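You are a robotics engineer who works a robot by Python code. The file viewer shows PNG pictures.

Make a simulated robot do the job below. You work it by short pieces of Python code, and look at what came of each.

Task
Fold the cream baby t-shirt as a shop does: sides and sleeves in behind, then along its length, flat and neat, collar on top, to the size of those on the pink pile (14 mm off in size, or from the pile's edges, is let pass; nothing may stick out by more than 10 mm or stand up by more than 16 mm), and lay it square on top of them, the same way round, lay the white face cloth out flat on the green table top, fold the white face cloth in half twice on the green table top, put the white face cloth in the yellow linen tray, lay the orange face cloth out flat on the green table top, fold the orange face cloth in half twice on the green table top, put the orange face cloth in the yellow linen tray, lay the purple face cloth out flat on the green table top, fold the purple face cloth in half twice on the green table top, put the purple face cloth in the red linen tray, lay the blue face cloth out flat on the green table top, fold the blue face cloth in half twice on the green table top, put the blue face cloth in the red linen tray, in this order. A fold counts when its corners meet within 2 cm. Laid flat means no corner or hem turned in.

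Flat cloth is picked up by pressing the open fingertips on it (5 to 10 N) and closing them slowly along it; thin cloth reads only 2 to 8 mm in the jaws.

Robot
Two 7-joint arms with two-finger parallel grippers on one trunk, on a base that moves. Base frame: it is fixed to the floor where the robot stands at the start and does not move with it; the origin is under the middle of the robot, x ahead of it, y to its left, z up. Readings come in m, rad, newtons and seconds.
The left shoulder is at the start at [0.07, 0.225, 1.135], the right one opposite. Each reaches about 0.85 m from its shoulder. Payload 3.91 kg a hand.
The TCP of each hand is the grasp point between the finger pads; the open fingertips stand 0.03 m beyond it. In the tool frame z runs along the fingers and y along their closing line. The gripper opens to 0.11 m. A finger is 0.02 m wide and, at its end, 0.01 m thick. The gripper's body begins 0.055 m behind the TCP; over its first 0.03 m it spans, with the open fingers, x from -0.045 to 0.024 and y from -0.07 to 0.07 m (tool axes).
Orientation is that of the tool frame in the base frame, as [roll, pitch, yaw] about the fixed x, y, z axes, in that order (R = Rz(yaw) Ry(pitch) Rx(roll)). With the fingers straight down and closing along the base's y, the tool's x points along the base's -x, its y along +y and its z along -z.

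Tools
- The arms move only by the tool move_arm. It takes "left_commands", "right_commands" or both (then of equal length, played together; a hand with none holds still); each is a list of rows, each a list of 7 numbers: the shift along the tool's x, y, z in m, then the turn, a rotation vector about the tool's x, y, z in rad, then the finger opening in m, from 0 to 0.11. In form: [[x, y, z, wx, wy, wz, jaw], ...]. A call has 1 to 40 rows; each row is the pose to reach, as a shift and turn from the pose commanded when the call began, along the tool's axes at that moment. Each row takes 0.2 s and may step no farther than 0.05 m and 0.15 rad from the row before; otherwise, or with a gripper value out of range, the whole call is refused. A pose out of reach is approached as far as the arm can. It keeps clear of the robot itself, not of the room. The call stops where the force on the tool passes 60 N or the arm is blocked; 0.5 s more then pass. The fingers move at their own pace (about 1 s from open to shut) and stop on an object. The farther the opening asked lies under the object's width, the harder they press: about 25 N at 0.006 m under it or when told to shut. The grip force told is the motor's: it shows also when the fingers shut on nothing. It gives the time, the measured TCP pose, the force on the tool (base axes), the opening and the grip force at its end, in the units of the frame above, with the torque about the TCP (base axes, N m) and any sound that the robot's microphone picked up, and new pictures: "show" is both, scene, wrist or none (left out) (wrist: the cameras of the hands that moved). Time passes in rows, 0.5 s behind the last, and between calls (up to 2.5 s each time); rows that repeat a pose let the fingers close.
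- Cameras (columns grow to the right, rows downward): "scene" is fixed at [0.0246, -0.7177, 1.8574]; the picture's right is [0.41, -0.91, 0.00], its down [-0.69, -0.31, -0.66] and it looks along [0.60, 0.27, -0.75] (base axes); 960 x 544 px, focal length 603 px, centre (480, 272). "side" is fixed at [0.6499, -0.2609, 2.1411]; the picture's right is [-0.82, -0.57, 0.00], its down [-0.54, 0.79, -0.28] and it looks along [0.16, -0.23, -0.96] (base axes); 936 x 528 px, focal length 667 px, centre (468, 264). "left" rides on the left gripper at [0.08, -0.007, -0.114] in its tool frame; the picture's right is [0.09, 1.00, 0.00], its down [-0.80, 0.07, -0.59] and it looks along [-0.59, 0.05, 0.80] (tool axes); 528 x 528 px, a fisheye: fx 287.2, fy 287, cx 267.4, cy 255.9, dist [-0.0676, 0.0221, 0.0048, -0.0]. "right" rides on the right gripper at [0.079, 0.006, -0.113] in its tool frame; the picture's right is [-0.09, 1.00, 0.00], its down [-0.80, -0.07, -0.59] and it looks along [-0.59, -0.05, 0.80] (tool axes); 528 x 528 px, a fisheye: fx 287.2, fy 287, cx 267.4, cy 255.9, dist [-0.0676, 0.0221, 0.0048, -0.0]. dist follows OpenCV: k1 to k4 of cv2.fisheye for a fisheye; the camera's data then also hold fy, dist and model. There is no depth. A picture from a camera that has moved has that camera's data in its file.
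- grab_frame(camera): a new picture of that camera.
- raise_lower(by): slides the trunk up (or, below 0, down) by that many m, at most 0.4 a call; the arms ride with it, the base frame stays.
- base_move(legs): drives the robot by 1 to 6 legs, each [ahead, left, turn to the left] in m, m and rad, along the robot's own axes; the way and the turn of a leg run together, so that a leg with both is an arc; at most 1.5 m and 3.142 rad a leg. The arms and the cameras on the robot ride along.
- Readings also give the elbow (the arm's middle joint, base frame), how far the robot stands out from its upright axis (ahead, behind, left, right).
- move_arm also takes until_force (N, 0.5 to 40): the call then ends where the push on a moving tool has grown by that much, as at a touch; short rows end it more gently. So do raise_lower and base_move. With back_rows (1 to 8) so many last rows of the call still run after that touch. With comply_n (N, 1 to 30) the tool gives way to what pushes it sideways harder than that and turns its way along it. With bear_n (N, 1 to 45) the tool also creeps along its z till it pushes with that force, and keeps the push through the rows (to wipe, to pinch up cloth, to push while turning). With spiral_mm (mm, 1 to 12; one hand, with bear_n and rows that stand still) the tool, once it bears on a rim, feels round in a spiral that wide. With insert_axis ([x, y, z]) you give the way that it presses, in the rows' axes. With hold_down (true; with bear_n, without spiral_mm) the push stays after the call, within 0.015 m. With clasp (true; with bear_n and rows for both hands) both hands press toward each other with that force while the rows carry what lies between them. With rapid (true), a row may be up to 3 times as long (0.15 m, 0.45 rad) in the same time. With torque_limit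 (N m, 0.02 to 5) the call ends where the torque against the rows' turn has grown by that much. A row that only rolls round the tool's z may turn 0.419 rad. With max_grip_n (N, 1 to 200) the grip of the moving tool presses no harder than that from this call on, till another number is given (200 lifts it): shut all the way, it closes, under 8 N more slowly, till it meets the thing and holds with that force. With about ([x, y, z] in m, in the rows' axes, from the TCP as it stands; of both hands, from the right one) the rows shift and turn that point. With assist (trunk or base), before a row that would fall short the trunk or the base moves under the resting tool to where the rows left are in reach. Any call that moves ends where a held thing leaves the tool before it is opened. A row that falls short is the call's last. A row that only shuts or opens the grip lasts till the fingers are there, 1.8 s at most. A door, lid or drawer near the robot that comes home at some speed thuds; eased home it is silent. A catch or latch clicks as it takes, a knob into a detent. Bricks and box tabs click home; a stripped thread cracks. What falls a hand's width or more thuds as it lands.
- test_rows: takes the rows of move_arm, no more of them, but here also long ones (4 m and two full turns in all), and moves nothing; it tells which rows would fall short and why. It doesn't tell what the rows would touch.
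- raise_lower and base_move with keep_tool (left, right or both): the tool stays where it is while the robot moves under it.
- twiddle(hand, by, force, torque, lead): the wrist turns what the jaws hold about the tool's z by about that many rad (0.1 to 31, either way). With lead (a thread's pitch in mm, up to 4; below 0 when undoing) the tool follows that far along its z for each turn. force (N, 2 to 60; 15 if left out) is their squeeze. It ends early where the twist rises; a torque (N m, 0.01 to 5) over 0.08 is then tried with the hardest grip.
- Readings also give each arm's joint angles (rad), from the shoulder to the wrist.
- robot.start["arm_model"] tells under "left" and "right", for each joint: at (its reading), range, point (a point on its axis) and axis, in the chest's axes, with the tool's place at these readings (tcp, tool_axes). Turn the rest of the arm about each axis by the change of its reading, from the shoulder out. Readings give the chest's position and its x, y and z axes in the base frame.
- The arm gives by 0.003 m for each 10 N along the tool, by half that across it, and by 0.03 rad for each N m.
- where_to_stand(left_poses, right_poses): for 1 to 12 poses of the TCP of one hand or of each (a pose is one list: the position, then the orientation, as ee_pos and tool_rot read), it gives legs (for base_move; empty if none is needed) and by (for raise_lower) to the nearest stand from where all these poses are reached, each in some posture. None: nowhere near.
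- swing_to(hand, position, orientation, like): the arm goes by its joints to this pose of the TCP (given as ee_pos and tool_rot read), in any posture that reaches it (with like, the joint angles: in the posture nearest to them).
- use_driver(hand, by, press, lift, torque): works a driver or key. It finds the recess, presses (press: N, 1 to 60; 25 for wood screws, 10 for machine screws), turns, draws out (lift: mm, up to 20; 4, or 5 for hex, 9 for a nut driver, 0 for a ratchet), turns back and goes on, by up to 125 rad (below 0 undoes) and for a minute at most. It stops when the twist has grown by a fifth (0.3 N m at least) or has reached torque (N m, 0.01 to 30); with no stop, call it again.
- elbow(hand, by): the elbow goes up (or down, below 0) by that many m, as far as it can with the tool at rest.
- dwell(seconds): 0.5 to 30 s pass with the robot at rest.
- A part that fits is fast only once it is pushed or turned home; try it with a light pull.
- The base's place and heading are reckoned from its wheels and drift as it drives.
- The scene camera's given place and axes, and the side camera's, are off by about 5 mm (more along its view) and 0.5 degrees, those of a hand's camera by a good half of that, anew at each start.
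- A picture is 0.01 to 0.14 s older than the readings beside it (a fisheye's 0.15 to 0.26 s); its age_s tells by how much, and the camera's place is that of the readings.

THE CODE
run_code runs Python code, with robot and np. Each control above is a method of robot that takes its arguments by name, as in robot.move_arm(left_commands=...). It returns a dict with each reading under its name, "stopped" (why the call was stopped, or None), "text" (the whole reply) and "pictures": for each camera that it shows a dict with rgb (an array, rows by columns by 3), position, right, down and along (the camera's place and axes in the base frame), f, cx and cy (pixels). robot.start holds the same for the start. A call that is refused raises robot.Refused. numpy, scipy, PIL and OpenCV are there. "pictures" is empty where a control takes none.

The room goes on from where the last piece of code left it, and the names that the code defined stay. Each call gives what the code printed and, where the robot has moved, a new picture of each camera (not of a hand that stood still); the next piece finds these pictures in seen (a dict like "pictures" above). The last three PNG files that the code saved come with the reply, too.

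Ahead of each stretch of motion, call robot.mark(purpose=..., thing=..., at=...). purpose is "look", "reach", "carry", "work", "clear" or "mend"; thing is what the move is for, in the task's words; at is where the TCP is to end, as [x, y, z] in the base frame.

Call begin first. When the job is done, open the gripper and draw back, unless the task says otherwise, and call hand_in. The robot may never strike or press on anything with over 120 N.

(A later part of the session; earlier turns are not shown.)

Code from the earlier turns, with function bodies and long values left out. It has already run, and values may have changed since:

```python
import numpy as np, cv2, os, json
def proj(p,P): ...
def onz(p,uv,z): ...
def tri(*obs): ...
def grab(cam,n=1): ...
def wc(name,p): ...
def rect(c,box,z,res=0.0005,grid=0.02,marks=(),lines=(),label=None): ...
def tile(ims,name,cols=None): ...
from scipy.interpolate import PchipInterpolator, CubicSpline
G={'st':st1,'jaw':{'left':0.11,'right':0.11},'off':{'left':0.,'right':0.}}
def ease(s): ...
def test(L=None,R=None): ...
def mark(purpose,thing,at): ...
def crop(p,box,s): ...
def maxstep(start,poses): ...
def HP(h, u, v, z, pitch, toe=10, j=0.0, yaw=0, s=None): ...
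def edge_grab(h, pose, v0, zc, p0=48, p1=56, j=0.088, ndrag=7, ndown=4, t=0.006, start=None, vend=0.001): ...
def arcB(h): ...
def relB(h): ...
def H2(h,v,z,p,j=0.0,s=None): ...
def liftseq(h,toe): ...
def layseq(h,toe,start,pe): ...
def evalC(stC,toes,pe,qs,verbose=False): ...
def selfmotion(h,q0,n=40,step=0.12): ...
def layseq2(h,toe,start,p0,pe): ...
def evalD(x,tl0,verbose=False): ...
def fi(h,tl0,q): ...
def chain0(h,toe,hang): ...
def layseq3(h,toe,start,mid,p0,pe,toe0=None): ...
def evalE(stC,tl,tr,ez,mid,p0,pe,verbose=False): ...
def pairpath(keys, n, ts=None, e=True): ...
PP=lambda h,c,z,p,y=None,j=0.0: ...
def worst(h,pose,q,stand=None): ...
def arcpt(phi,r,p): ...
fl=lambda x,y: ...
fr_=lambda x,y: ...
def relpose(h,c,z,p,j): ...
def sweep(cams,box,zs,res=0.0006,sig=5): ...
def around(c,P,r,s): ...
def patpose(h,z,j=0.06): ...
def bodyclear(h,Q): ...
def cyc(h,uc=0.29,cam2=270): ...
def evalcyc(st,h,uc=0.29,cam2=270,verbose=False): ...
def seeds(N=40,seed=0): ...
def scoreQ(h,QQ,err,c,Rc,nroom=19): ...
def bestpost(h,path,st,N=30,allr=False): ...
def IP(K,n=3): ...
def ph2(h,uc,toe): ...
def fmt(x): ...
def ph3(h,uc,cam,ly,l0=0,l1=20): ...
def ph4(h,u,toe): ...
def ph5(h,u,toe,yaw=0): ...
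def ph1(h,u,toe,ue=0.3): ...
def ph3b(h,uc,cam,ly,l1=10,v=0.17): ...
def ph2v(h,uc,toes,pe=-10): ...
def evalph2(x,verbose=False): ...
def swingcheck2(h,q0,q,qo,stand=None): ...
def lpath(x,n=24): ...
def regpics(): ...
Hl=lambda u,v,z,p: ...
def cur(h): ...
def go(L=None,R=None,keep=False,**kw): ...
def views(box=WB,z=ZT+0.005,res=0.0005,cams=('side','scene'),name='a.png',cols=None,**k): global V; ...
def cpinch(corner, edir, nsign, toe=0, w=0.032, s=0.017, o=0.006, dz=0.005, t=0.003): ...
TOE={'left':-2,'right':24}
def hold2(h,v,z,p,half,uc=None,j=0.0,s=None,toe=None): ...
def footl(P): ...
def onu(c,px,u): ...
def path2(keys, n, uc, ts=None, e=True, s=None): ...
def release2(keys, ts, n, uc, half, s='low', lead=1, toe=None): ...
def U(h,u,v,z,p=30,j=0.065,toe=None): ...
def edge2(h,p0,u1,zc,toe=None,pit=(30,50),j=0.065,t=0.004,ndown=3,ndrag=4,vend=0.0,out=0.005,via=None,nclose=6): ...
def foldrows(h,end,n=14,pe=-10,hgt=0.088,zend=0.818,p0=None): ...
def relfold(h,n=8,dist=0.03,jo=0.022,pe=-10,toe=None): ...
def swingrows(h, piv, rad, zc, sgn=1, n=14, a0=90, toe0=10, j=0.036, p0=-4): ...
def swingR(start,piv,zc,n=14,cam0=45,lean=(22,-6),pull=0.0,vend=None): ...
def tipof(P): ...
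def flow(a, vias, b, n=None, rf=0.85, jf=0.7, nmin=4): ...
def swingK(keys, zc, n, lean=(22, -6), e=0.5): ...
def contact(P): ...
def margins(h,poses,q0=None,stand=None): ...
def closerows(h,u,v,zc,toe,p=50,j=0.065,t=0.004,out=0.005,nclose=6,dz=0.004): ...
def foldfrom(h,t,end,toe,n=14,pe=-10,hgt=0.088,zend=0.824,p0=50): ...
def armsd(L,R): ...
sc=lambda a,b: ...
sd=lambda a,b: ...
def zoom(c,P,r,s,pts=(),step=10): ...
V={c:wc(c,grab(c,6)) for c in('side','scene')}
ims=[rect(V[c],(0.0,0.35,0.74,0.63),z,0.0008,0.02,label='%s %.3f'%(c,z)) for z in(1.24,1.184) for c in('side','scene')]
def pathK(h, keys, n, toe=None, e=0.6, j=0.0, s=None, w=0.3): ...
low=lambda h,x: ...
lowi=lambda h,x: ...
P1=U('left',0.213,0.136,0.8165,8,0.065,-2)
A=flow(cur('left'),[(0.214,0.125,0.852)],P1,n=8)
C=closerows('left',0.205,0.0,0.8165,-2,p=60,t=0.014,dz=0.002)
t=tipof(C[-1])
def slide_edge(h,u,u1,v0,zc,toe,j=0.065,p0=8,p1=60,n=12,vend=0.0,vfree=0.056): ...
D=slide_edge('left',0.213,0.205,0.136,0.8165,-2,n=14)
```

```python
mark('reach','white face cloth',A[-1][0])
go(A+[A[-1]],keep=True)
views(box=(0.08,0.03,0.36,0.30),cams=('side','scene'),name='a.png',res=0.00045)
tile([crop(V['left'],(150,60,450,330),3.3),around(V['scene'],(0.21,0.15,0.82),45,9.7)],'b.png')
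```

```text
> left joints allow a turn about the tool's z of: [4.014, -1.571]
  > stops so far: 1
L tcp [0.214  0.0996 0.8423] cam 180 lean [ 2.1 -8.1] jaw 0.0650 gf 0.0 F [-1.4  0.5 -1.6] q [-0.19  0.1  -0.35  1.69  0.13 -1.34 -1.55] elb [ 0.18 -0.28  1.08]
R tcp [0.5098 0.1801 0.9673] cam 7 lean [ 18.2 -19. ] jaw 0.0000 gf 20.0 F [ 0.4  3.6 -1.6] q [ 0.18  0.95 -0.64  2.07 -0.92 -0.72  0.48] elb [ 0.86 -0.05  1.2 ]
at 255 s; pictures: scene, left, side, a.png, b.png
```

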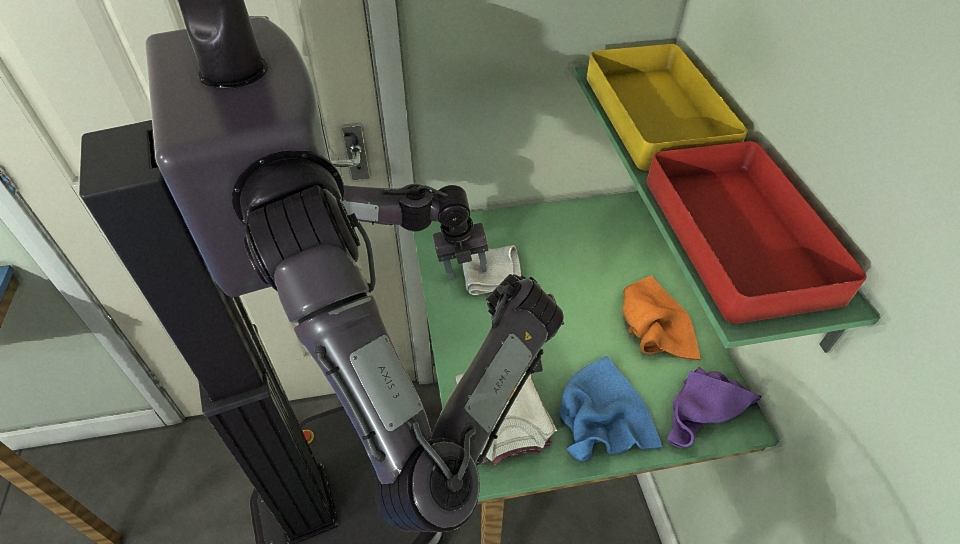

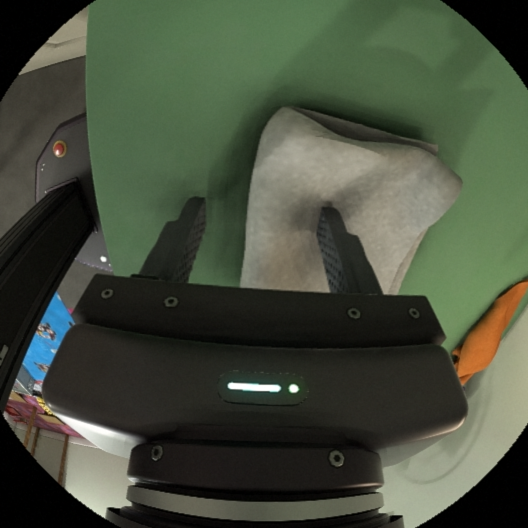

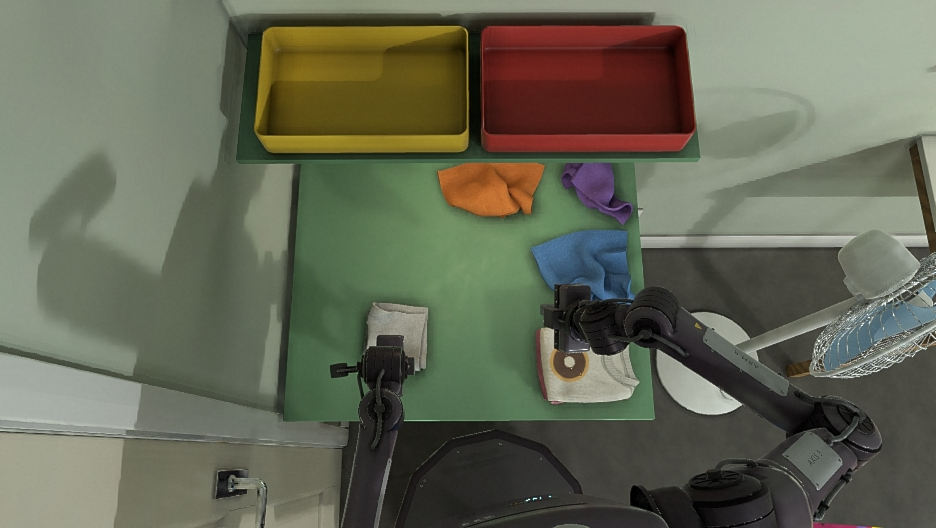

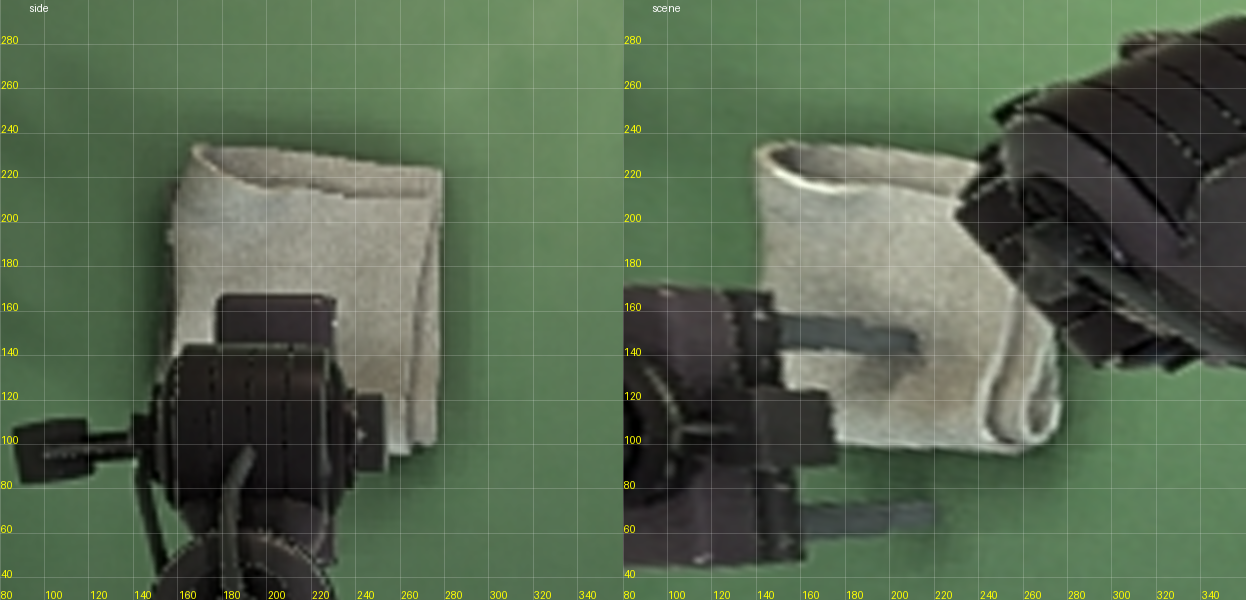

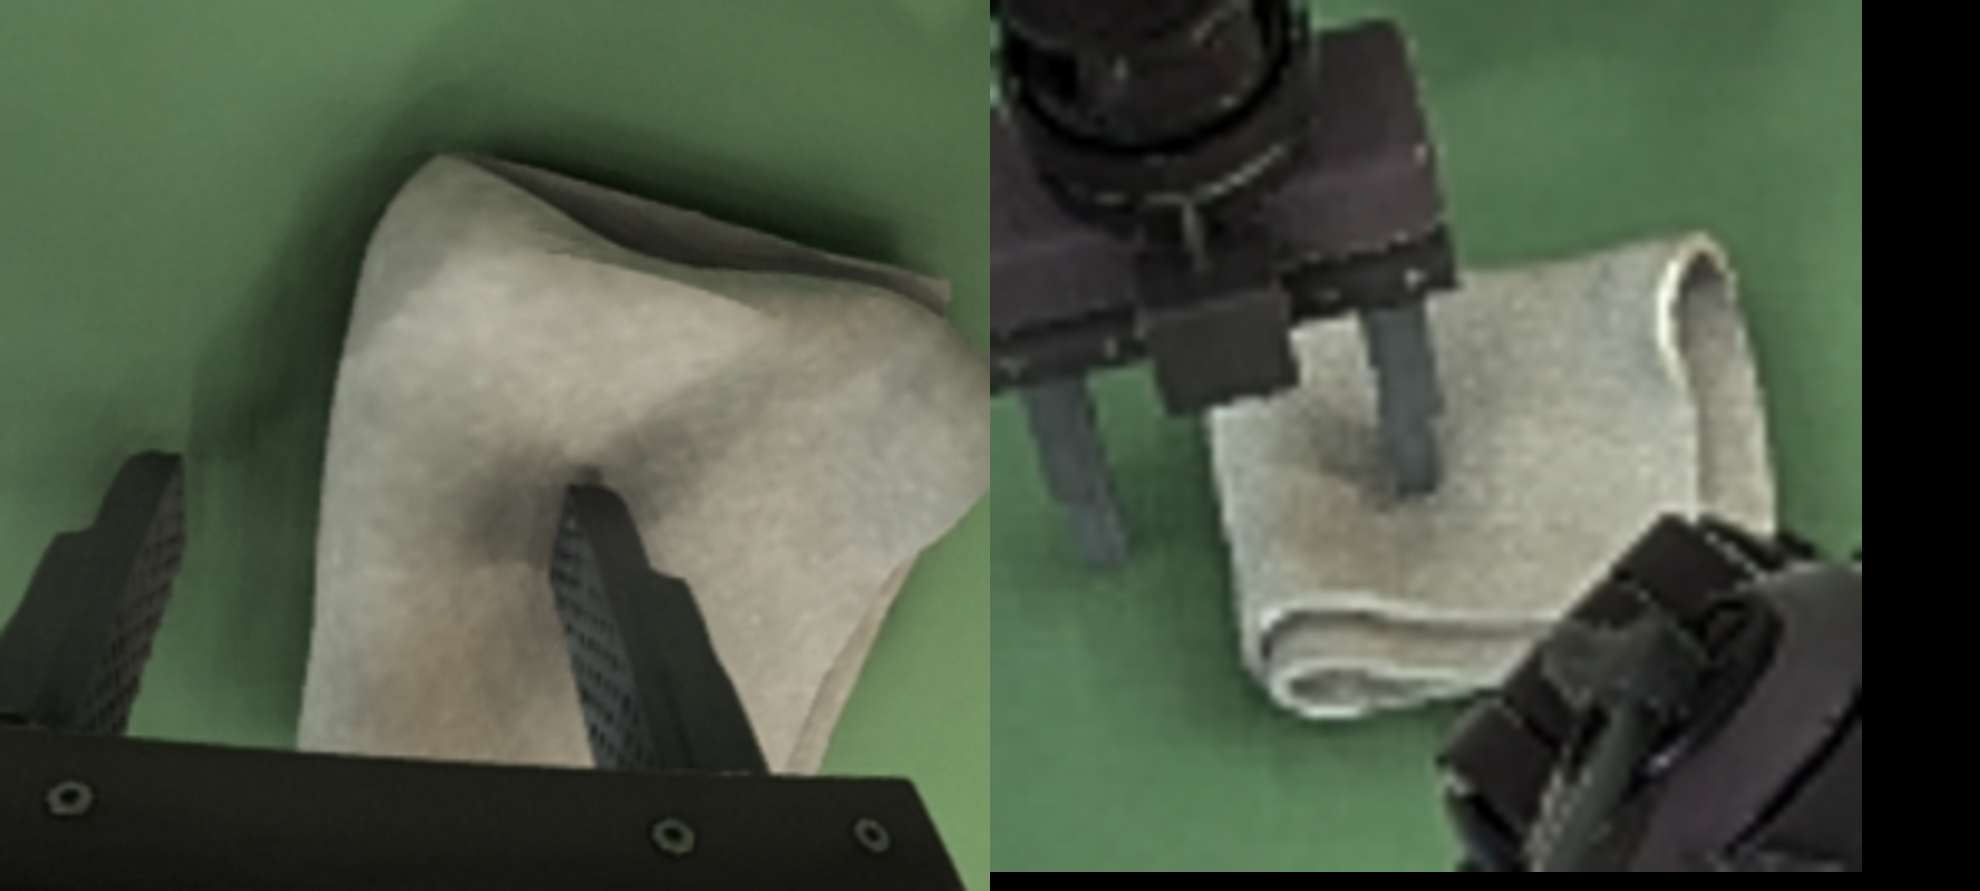

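```python
V={c:wc(c,grab(c,8)) for c in('side','scene','left')}
tile([zoom(V['side'],(0.215,0.17,0.815),44,10,step=5),zoom(V['scene'],(0.2,0.18,0.815),36,12.2,step=5)],'a.png',2)
print(V['side']['position'],V['scene']['position'])
```

```text
[ 0.3534 -0.0684  2.1352] [ 1.1192 -0.0435  1.8526]
at 255 s; pictures: a.png
```

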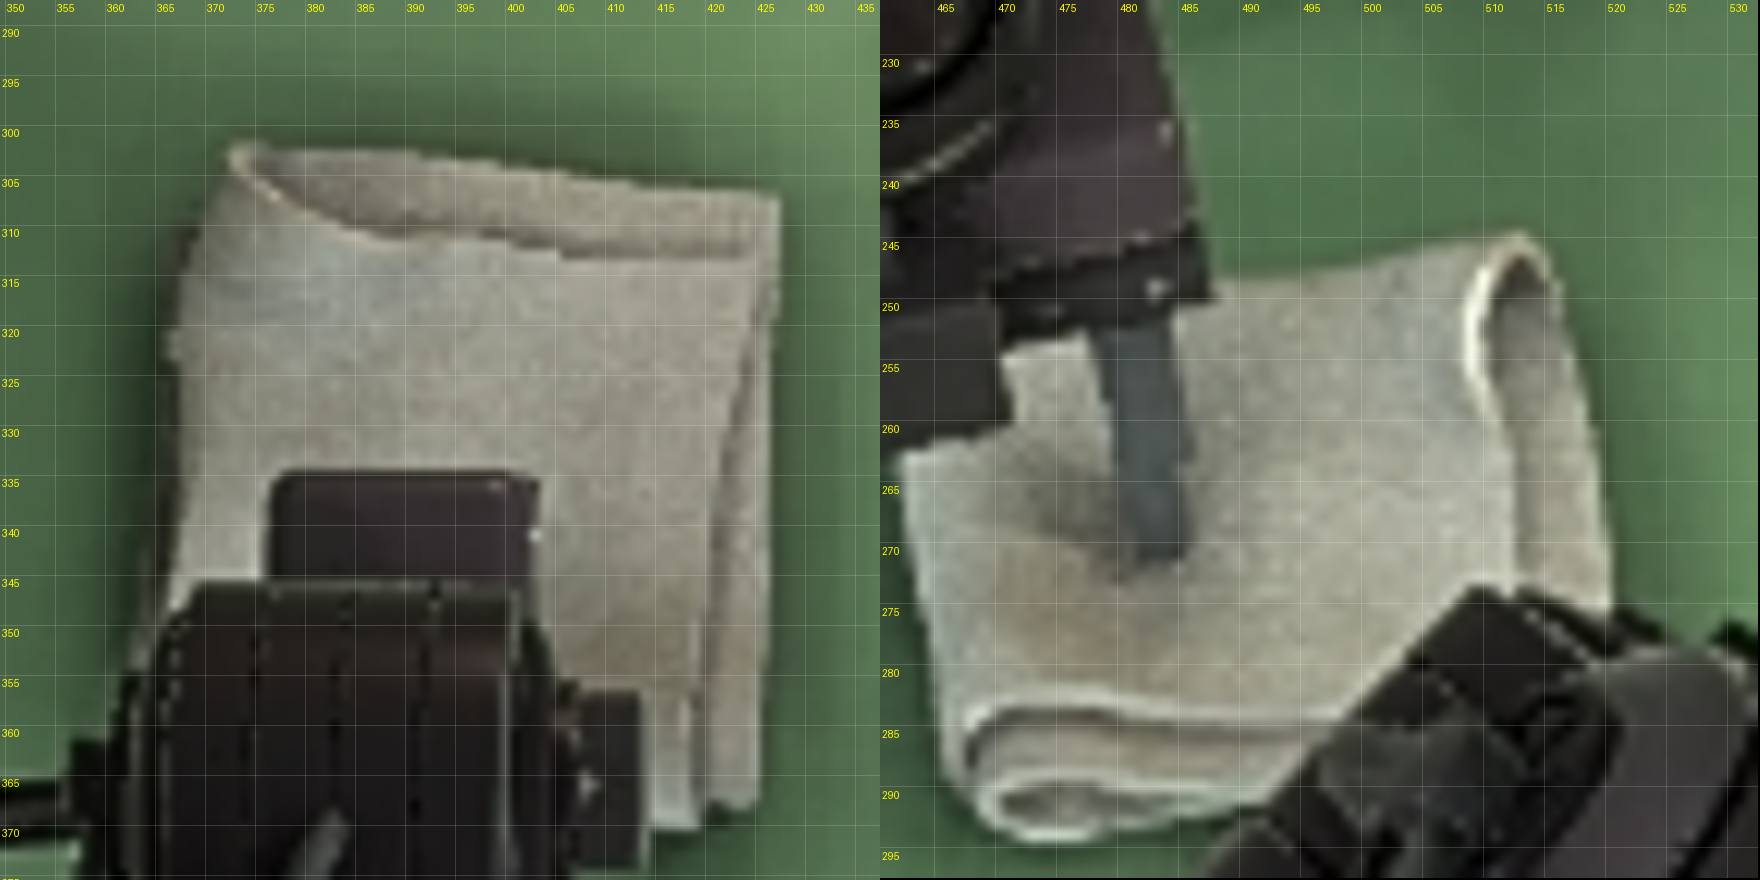

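```python
print(tri((V['side'],(373,303)),(V['scene'],(512.5,245.5))))
print('bottom',onz(V['side'],(367,311.5),0.807))
print('outer bend',tri((V['side'],(418.5,369.5)),(V['scene'],(467,288))),'inner bend',tri((V['side'],(424.5,367)),(V['scene'],(469,291))))
print('top of outer',tri((V['side'],(418.3,358)),(V['scene'],(474,282.5))),'top of inner',tri((V['side'],(425,358)),(V['scene'],(475,289))))
```

```text
(array([0.1722, 0.2235, 0.8363]), [np.float64(0.001986014541362623), np.float64(0.0019860145413627297)])
bottom [0.1565 0.2146 0.807 ]
outer bend (array([0.2634, 0.0966, 0.8152]), [np.float64(0.0006512459360977104), np.float64(0.0006512459360977626)]) inner bend (array([0.2754, 0.1001, 0.8185]), [np.float64(0.0003459253874770315), np.float64(0.000345925387477035)])
top of outer (array([0.2638, 0.1147, 0.8315]), [np.float64(0.0015735721745737034), np.float64(0.001573572174573672)]) top of inner (array([0.2764, 0.1152, 0.824 ]), [np.float64(0.002116080138535643), np.float64(0.0021160801385356038)])
at 255 s; pictures: none, as the robot has not moved
```

```python
D=slide_edge('left',0.213,0.207,0.136,0.815,-2,n=14)
mark('reach','white face cloth',D[-1][0])
go(D,keep=True)
views(box=(0.08,-0.08,0.36,0.16),cams=('side','scene'),name='a.png',res=0.00045)
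tile([crop(V['left'],(150,60,450,330),3.3),around(V['scene'],(0.21,0.02,0.82),45,9.7)],'b.png')
```

```text
> left joints allow a turn about the tool's z of: [2.094, -2.443]
  > stops so far: 1
L tcp [ 0.2076 -0.0421  0.802 ] cam 182 lean [  2.3 -59.7] jaw 0.0652 gf 0.4 F [-0.6 -1.  -1.7] q [-0.77  0.3  -0.39  1.62  0.32  0.22 -1.42] elb [ 0.15 -0.44  1.16]
R tcp [0.5096 0.18   0.9673] cam 7 lean [ 18.2 -19. ] jaw 0.0000 gf 19.6 F [-0.1  1.8 -1.6] q [ 0.19  0.95 -0.64  2.06 -0.92 -0.72  0.48] elb [ 0.86 -0.05  1.2 ]
at 259 s; pictures: scene, left, side, a.png, b.png
```

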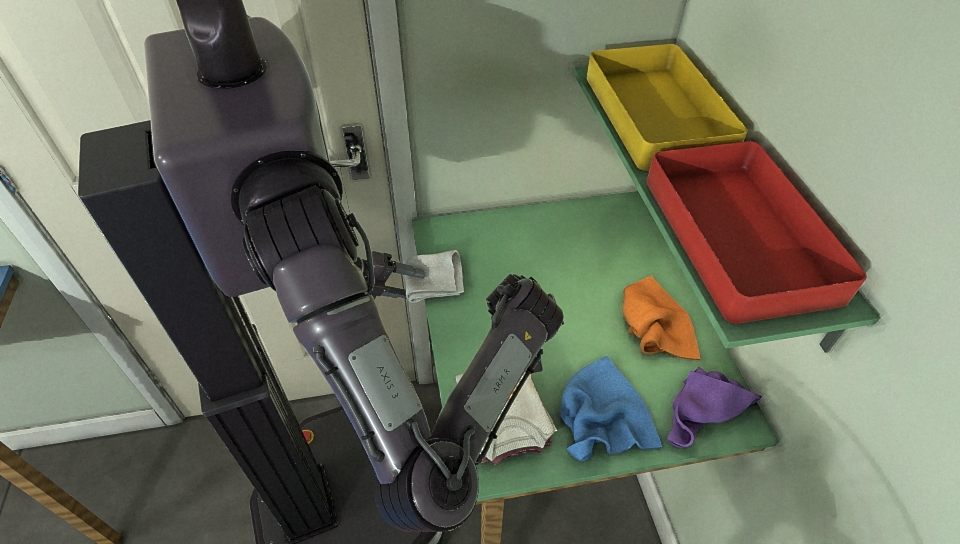

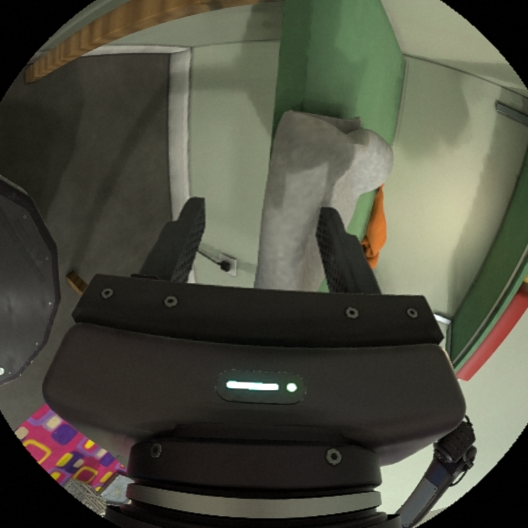

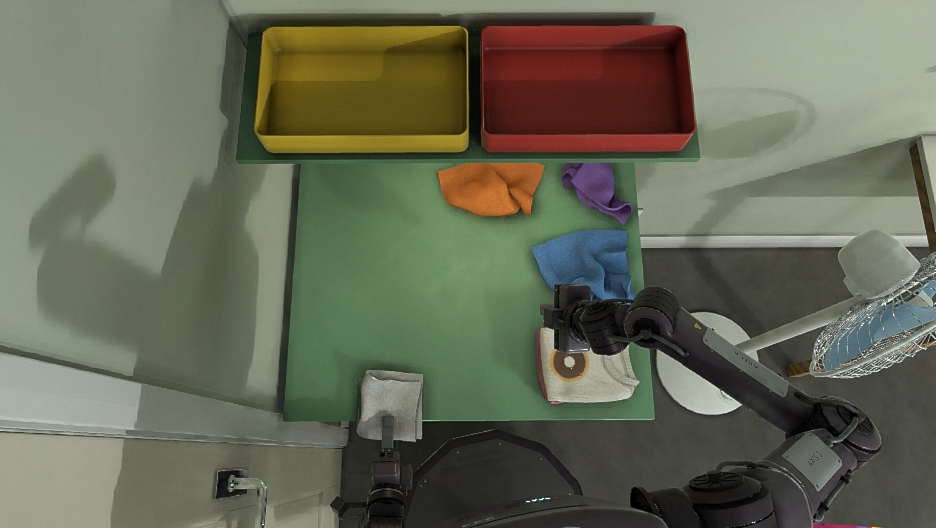

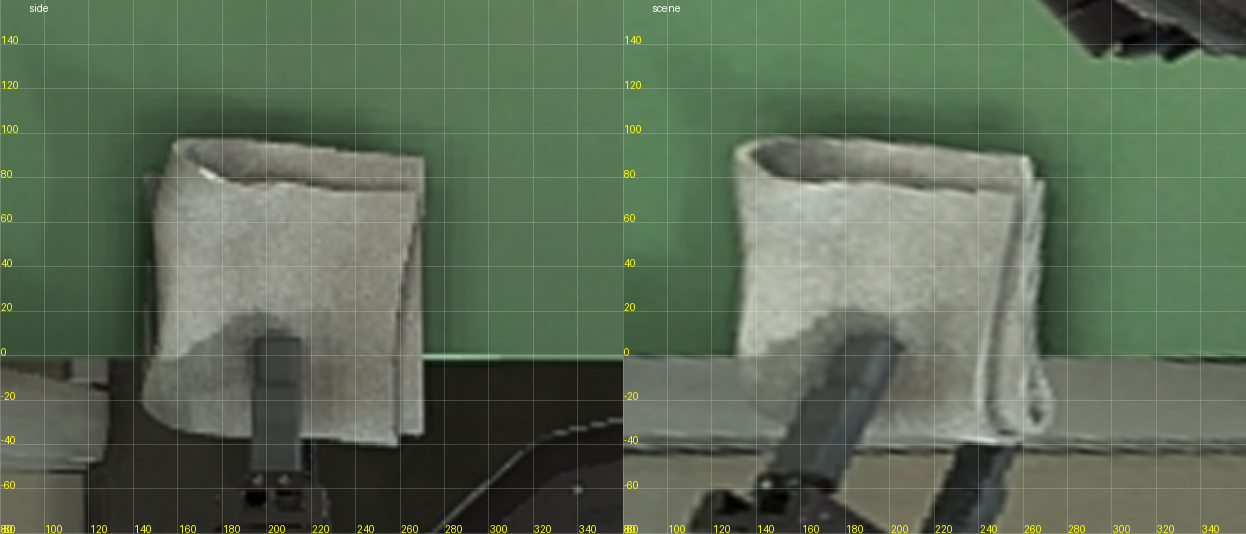

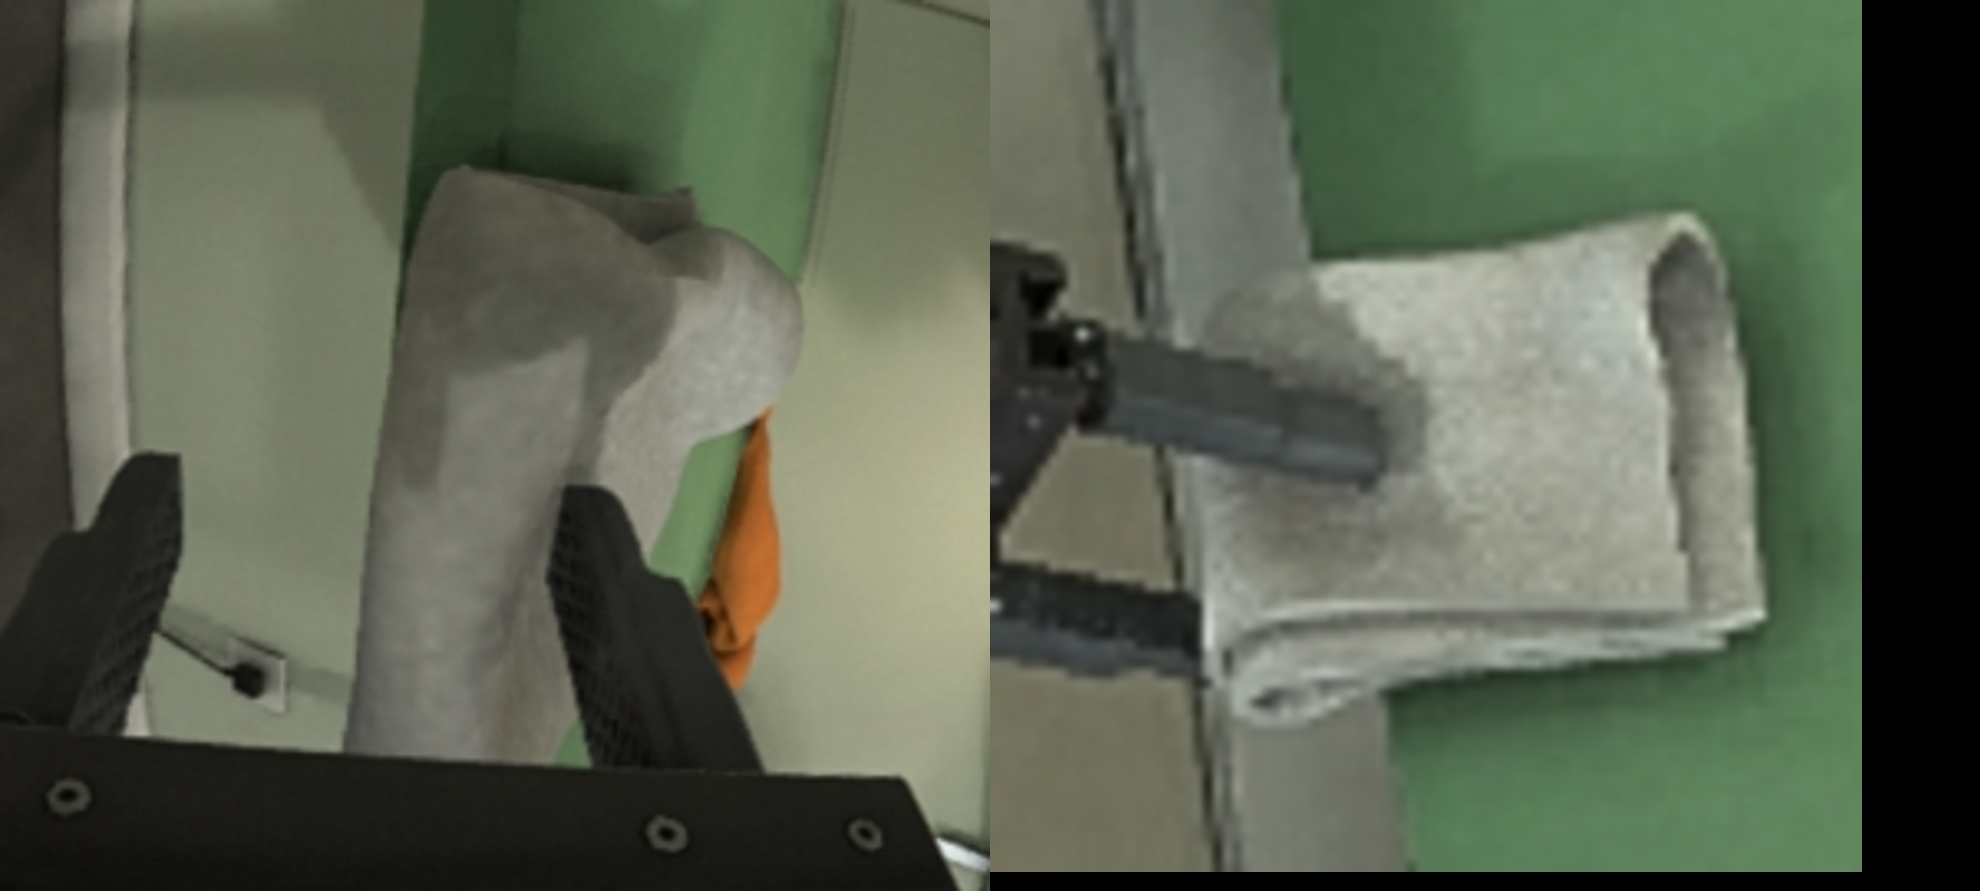

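```python
C=closerows('left',0.207,0.0,0.815,-2,p=60,t=0.013,dz=0.003,out=0.003)
t=tipof(C[-1]);ut=0.125;pm=54
T0=pathK('left',[(*t,60),(0.207,0.012,0.85,57),(0.205,0.06,0.92,53)],6,-2,e=0.3)
mark('carry','white face cloth',HP('left',ut,0.475,1.207,30,-2)[0])
print(margins('left',C+T0))
go(C+T0)
V={c:wc(c,grab(c,4)) for c in('side','scene','left')}
tile([crop(V['left'],(150,60,450,330),2.2),around(V['scene'],(0.21,0.08,0.9),45,6.6),around(V['side'],(0.21,0.08,0.9),50,6)],'b.png')
```

```text
mar 0.32@12 j0 body 0.026@15 err 0.000  q [-0.78  0.36 -0.35  2.15  0.29 -0.39 -1.51]
  > left joints allow a turn about the tool's z of: [1.745, -2.094]
  > stops so far: 1
L tcp [0.206  0.0361 0.9376] cam 182 lean [  2.1 -53.1] jaw 0.0106 gf 23.2 F [-2.5 -2.2 -4.1] q [-0.79  0.36 -0.35  2.15  0.29 -0.38 -1.51] elb [ 0.14 -0.45  1.17]
R tcp [0.5095 0.1799 0.9674] cam 7 lean [ 18.2 -19. ] jaw 0.0000 gf 19.8 F [0.5 1.7 0.1] q [ 0.19  0.95 -0.64  2.06 -0.92 -0.72  0.48] elb [ 0.86 -0.05  1.2 ]
at 265 s; pictures: scene, left, side, b.png
```

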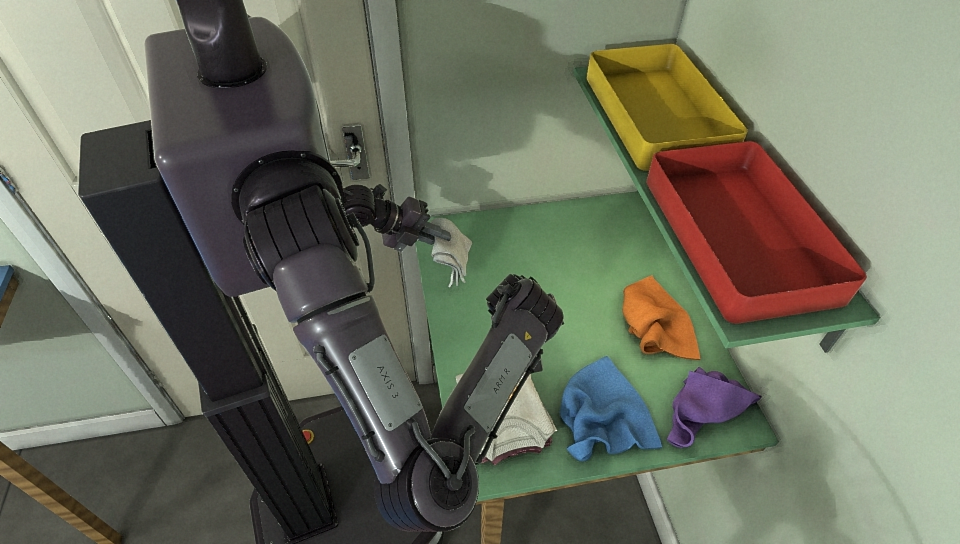

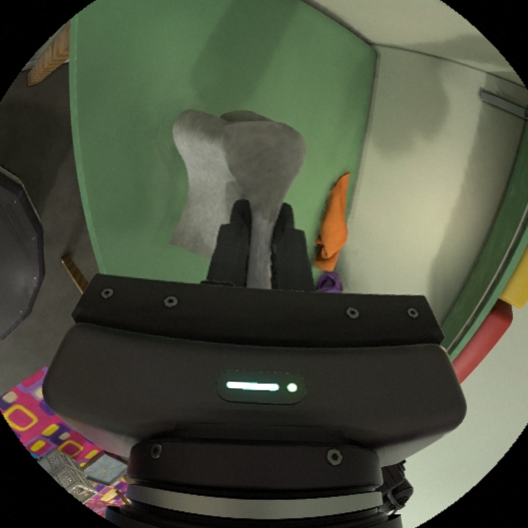

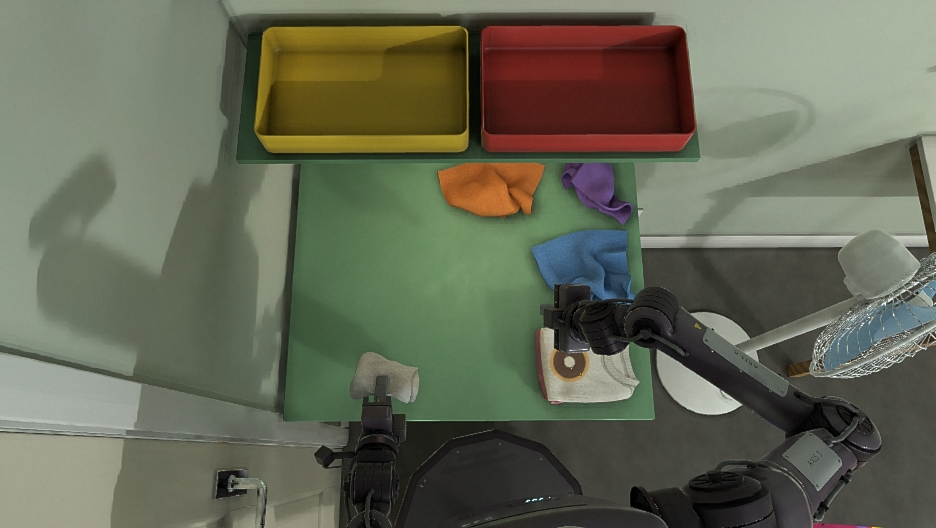

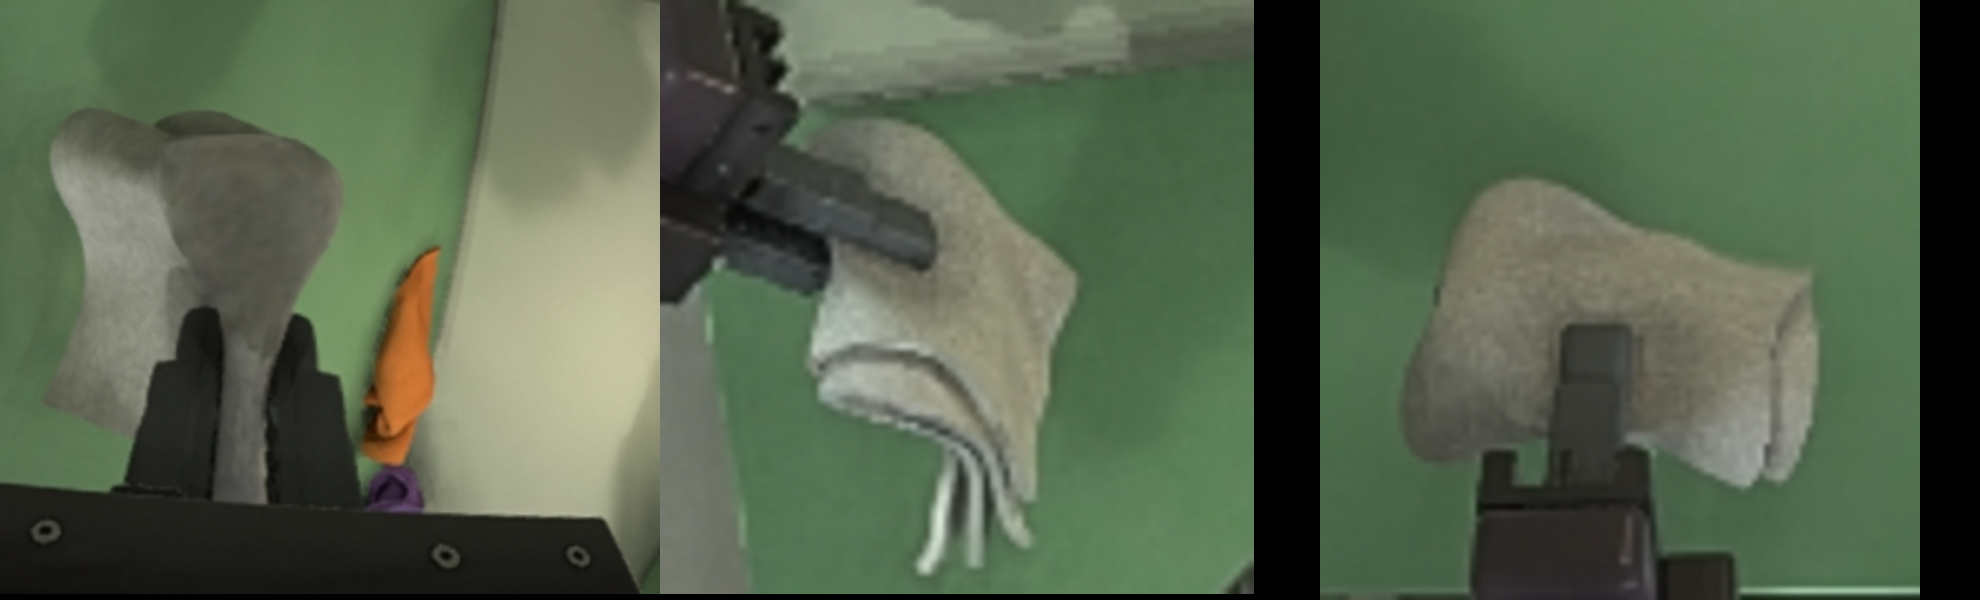

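```python
def rimclear(h,P,j=None):
    sg=-1 if h=='left' else 1;o=[]
    for p,R,jj in P:
        jj=max(jj,0.011) if j is None else j
        out=[(0,jj/2+.0085),(0.02,jj/2+.011),(0.021,jj/2+.015),(0.06,jj/2+.02),(0.061,jj/2+.027),(0.084,jj/2+.027),(0.085,0.07),(0.13,0.07),(0.2,0.055)]
        pts=np.array([p+R@np.array([x,sg*y,0.03-s]) for x in(-0.03,0,0.024) for a,b in zip(out[:-1],out[1:]) for s,y in np.linspace(a,b,8) if s>0.06 or x==0])
        d=np.hypot(np.maximum(np.abs(pts[:,1]-0.3895)-0.002,0),np.maximum(pts[:,2]-1.24,0));o.append(d.min())
    return np.round(o,3)
t=tipof(cur('left'))
T=pathK('left',[(*t,53),(0.19,0.185,1.08,50),((0.19+ut)/2,0.29,1.30,54),(ut,0.42,1.358,53),(ut,0.505,1.345,52),(ut,0.525,1.305,52)],23,-2,e=0.5)
print(maxstep(cur('left'),T),margins('left',T));print([tuple(np.round(tipof(x)[1:],3)) for x in T if 0.25<tipof(x)[1]<0.45])
T2=pathK('left',[(ut,0.525,1.305,52),(ut,0.52,1.272,49),(ut,0.492,1.236,39),(ut,0.461,1.207,27)],8,-2,e=0.3)
print(rimclear('left',T2),margins('left',T+T2))
print(test(T))
```

```text
0.9269184014493789 mar 0.19@8 j3 body 0.013@1 err 0.000 wall 0.042 trays 0.047 q [ 1.13 -0.14  0.01  0.98  0.03 -1.21 -1.71]
[(np.float64(0.257), np.float64(1.252)), (np.float64(0.275), np.float64(1.283)), (np.float64(0.297), np.float64(1.306)), (np.float64(0.327), np.float64(1.327)), (np.float64(0.361), np.float64(1.344)), (np.float64(0.396), np.float64(1.355)), (np.float64(0.428), np.float64(1.358))]
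[0.053 0.04  0.028 0.019 0.017 0.018 0.02  0.014] mar 0.19@8 j3 body 0.013@1 err 0.000 wall 0.042 shelf 0.024 trays -0.020 q [ 1.09 -0.11 -0.05  0.93  0.05 -1.56 -1.71]
every row is in reach
at 265 s; pictures: scene, side
```

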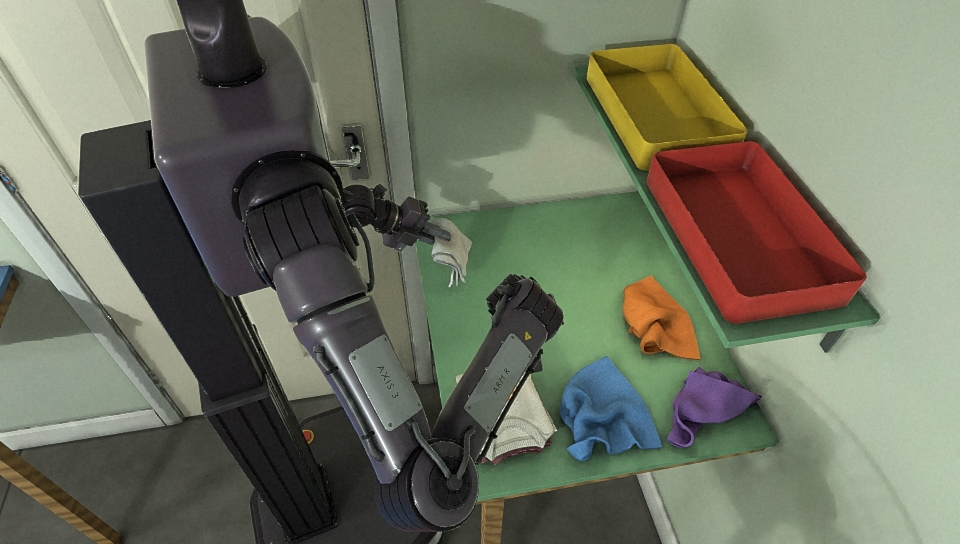

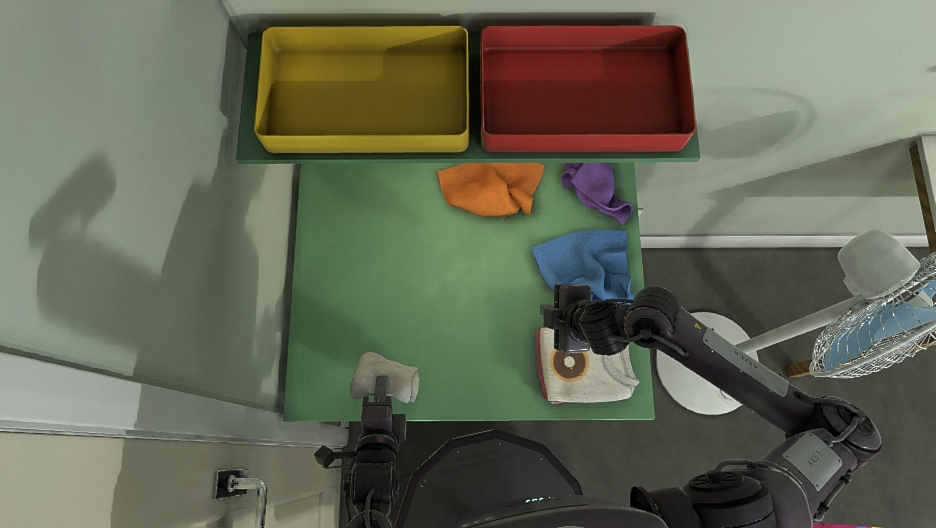

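```python
T=pathK('left',[(*t,53),(0.19,0.185,1.08,50),((0.19+ut)/2,0.285,1.32,55),(ut,0.40,1.37,54),(ut,0.50,1.35,52),(ut,0.523,1.305,52)],23,-2,e=0.5)
print(maxstep(cur('left'),T),margins('left',T))
go(T)
V={c:wc(c,grab(c,4)) for c in('side','scene','left')}
P0=(0.125,0.52,1.26)
tile([crop(V['left'],(80,30,450,330),1.8),around(V['scene'],P0,60,5),around(V['side'],P0,75,4)],'b.png')
```

```text
0.9649817760204936 mar 0.18@8 j3 body 0.013@1 err 0.000 wall 0.042 trays 0.047 q [ 1.12 -0.14  0.02  0.99  0.03 -1.21 -1.72]
  > left joints allow a turn about the tool's z of: [4.014, -1.396]
  > stops so far: 1
L tcp [0.1286 0.5021 1.3225] cam 181 lean [  2.  -51.9] jaw 0.0104 gf 22.8 F [-2.7 -0.7 -3. ] q [ 1.11 -0.14  0.01  1.03  0.03 -1.23 -1.72] elb [0.18 0.03 1.27]
R tcp [0.5099 0.1804 0.9672] cam 7 lean [ 18.2 -19. ] jaw 0.0000 gf 18.8 F [ 1.2  0.3 -2. ] q [ 0.18  0.95 -0.64  2.07 -0.92 -0.72  0.48] elb [ 0.86 -0.05  1.2 ]
at 271 s; pictures: scene, left, side, b.png
```

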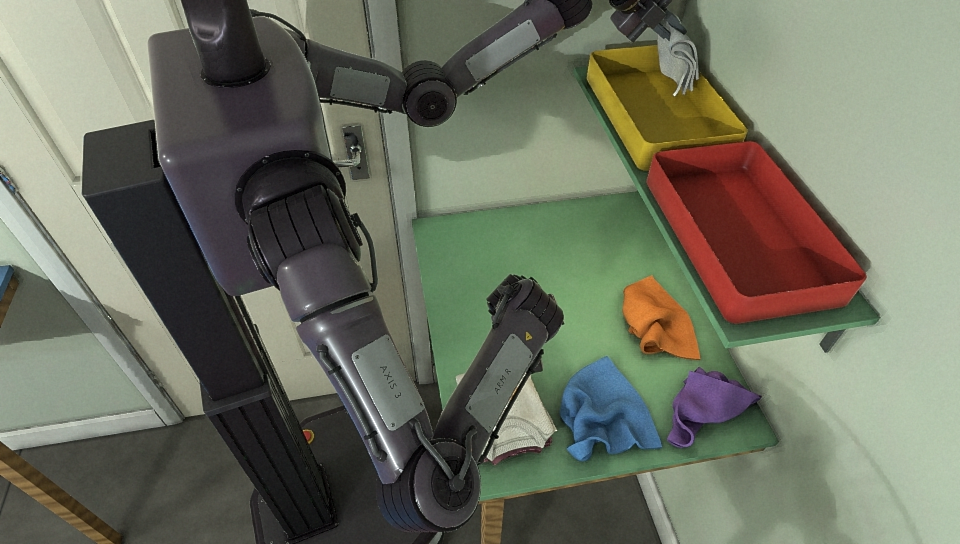

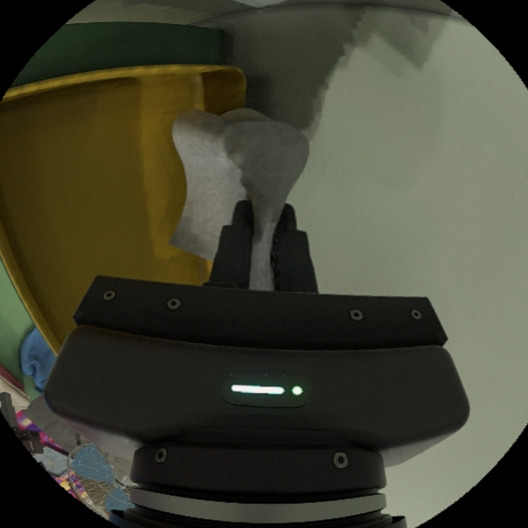

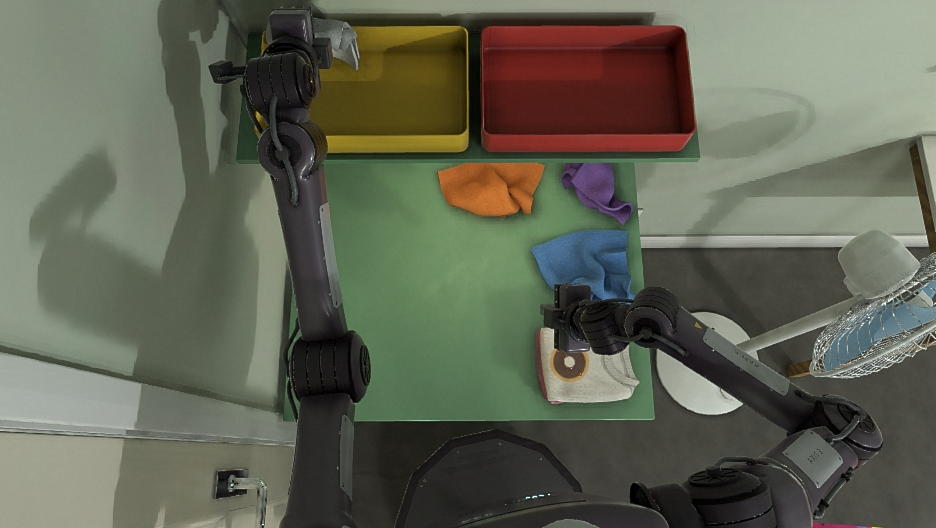

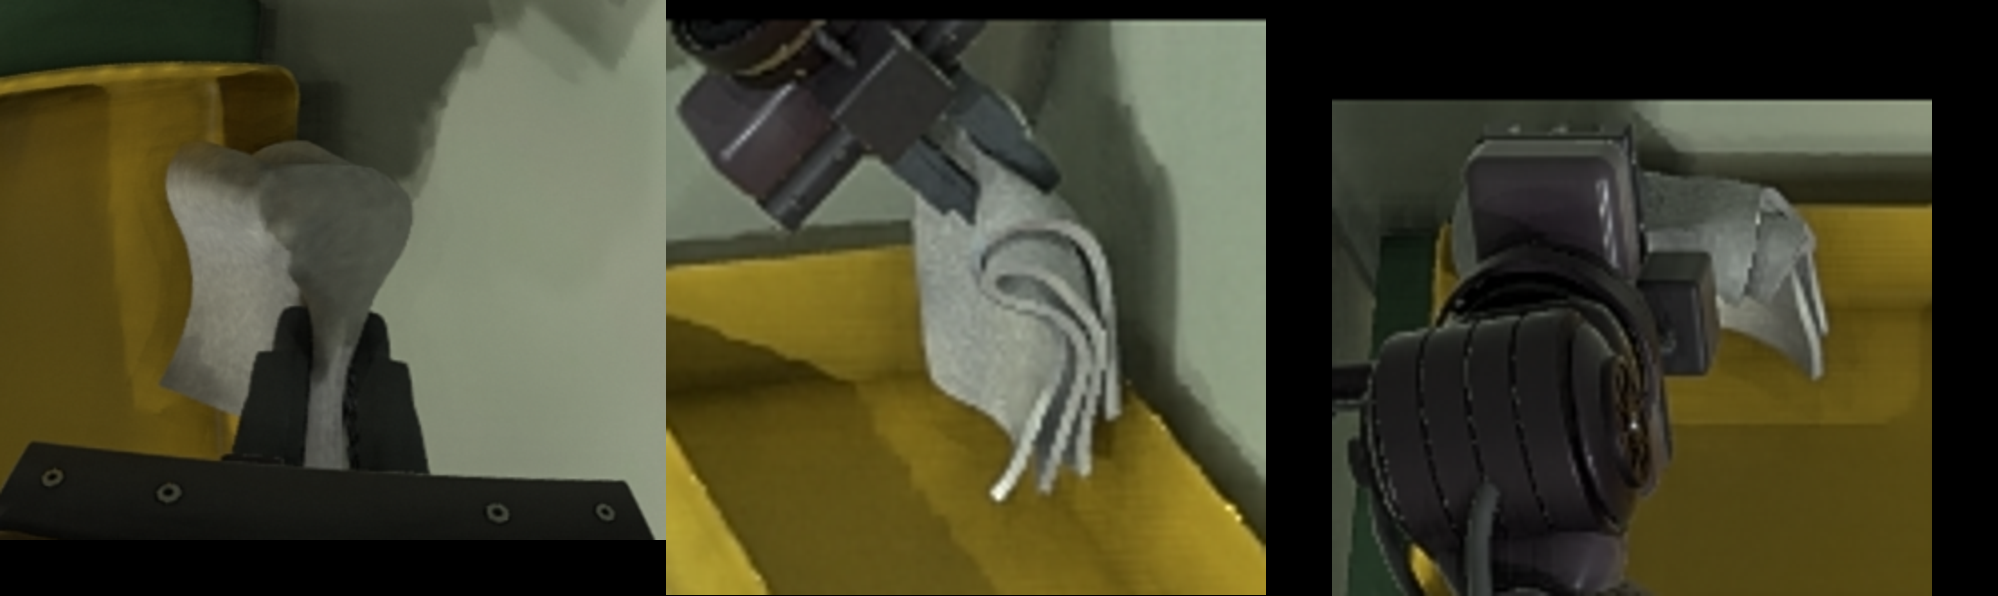

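```python
V={c:wc(c,grab(c,8)) for c in('side','scene','left')}
P0=(0.16,0.53,1.25)
tile([zoom(V['scene'],P0,36,12,step=5),zoom(V['side'],P0,36,12,step=5)],'a.png')
x,y=proj(V['scene'],(0.125,0.52,1.26));o1=np.array([int(x-60),int(y-60)]);x,y=proj(V['side'],(0.125,0.52,1.26));o2=np.array([int(x-75),int(y-75)])
sc=lambda a,b:o1+(np.array([a-666,b])+.5)/5-.5
sd=lambda a,b:o2+(np.array([a-1332,b])+.5)/4-.5
lf=lambda a,b:np.array([80,30])+(np.array([a,b])+.5)/1.8-.5
print('L1',tri((V['scene'],sc(997,497)),(V['side'],sd(1818,378)),(V['left'],lf(161,386))))
print('L2',tri((V['scene'],sc(1045,490)),(V['side'],sd(1826,333))))
print('left bottom loop',tri((V['scene'],sc(932,380)),(V['left'],lf(168,170))))
```

```text
L1 (array([0.1855, 0.5188, 1.2104]), [np.float64(0.0005548232910896435), np.float64(0.0011112751687633346), np.float64(0.0011266387973023627)])
L2 (array([0.1894, 0.5353, 1.2144]), [np.float64(9.704395609185365e-05), np.float64(9.70439560918828e-05)])
left bottom loop (array([0.0855, 0.5352, 1.2017]), [np.float64(0.0008600563899495955), np.float64(0.0008600563899497091)])
at 271 s; pictures: a.png
```

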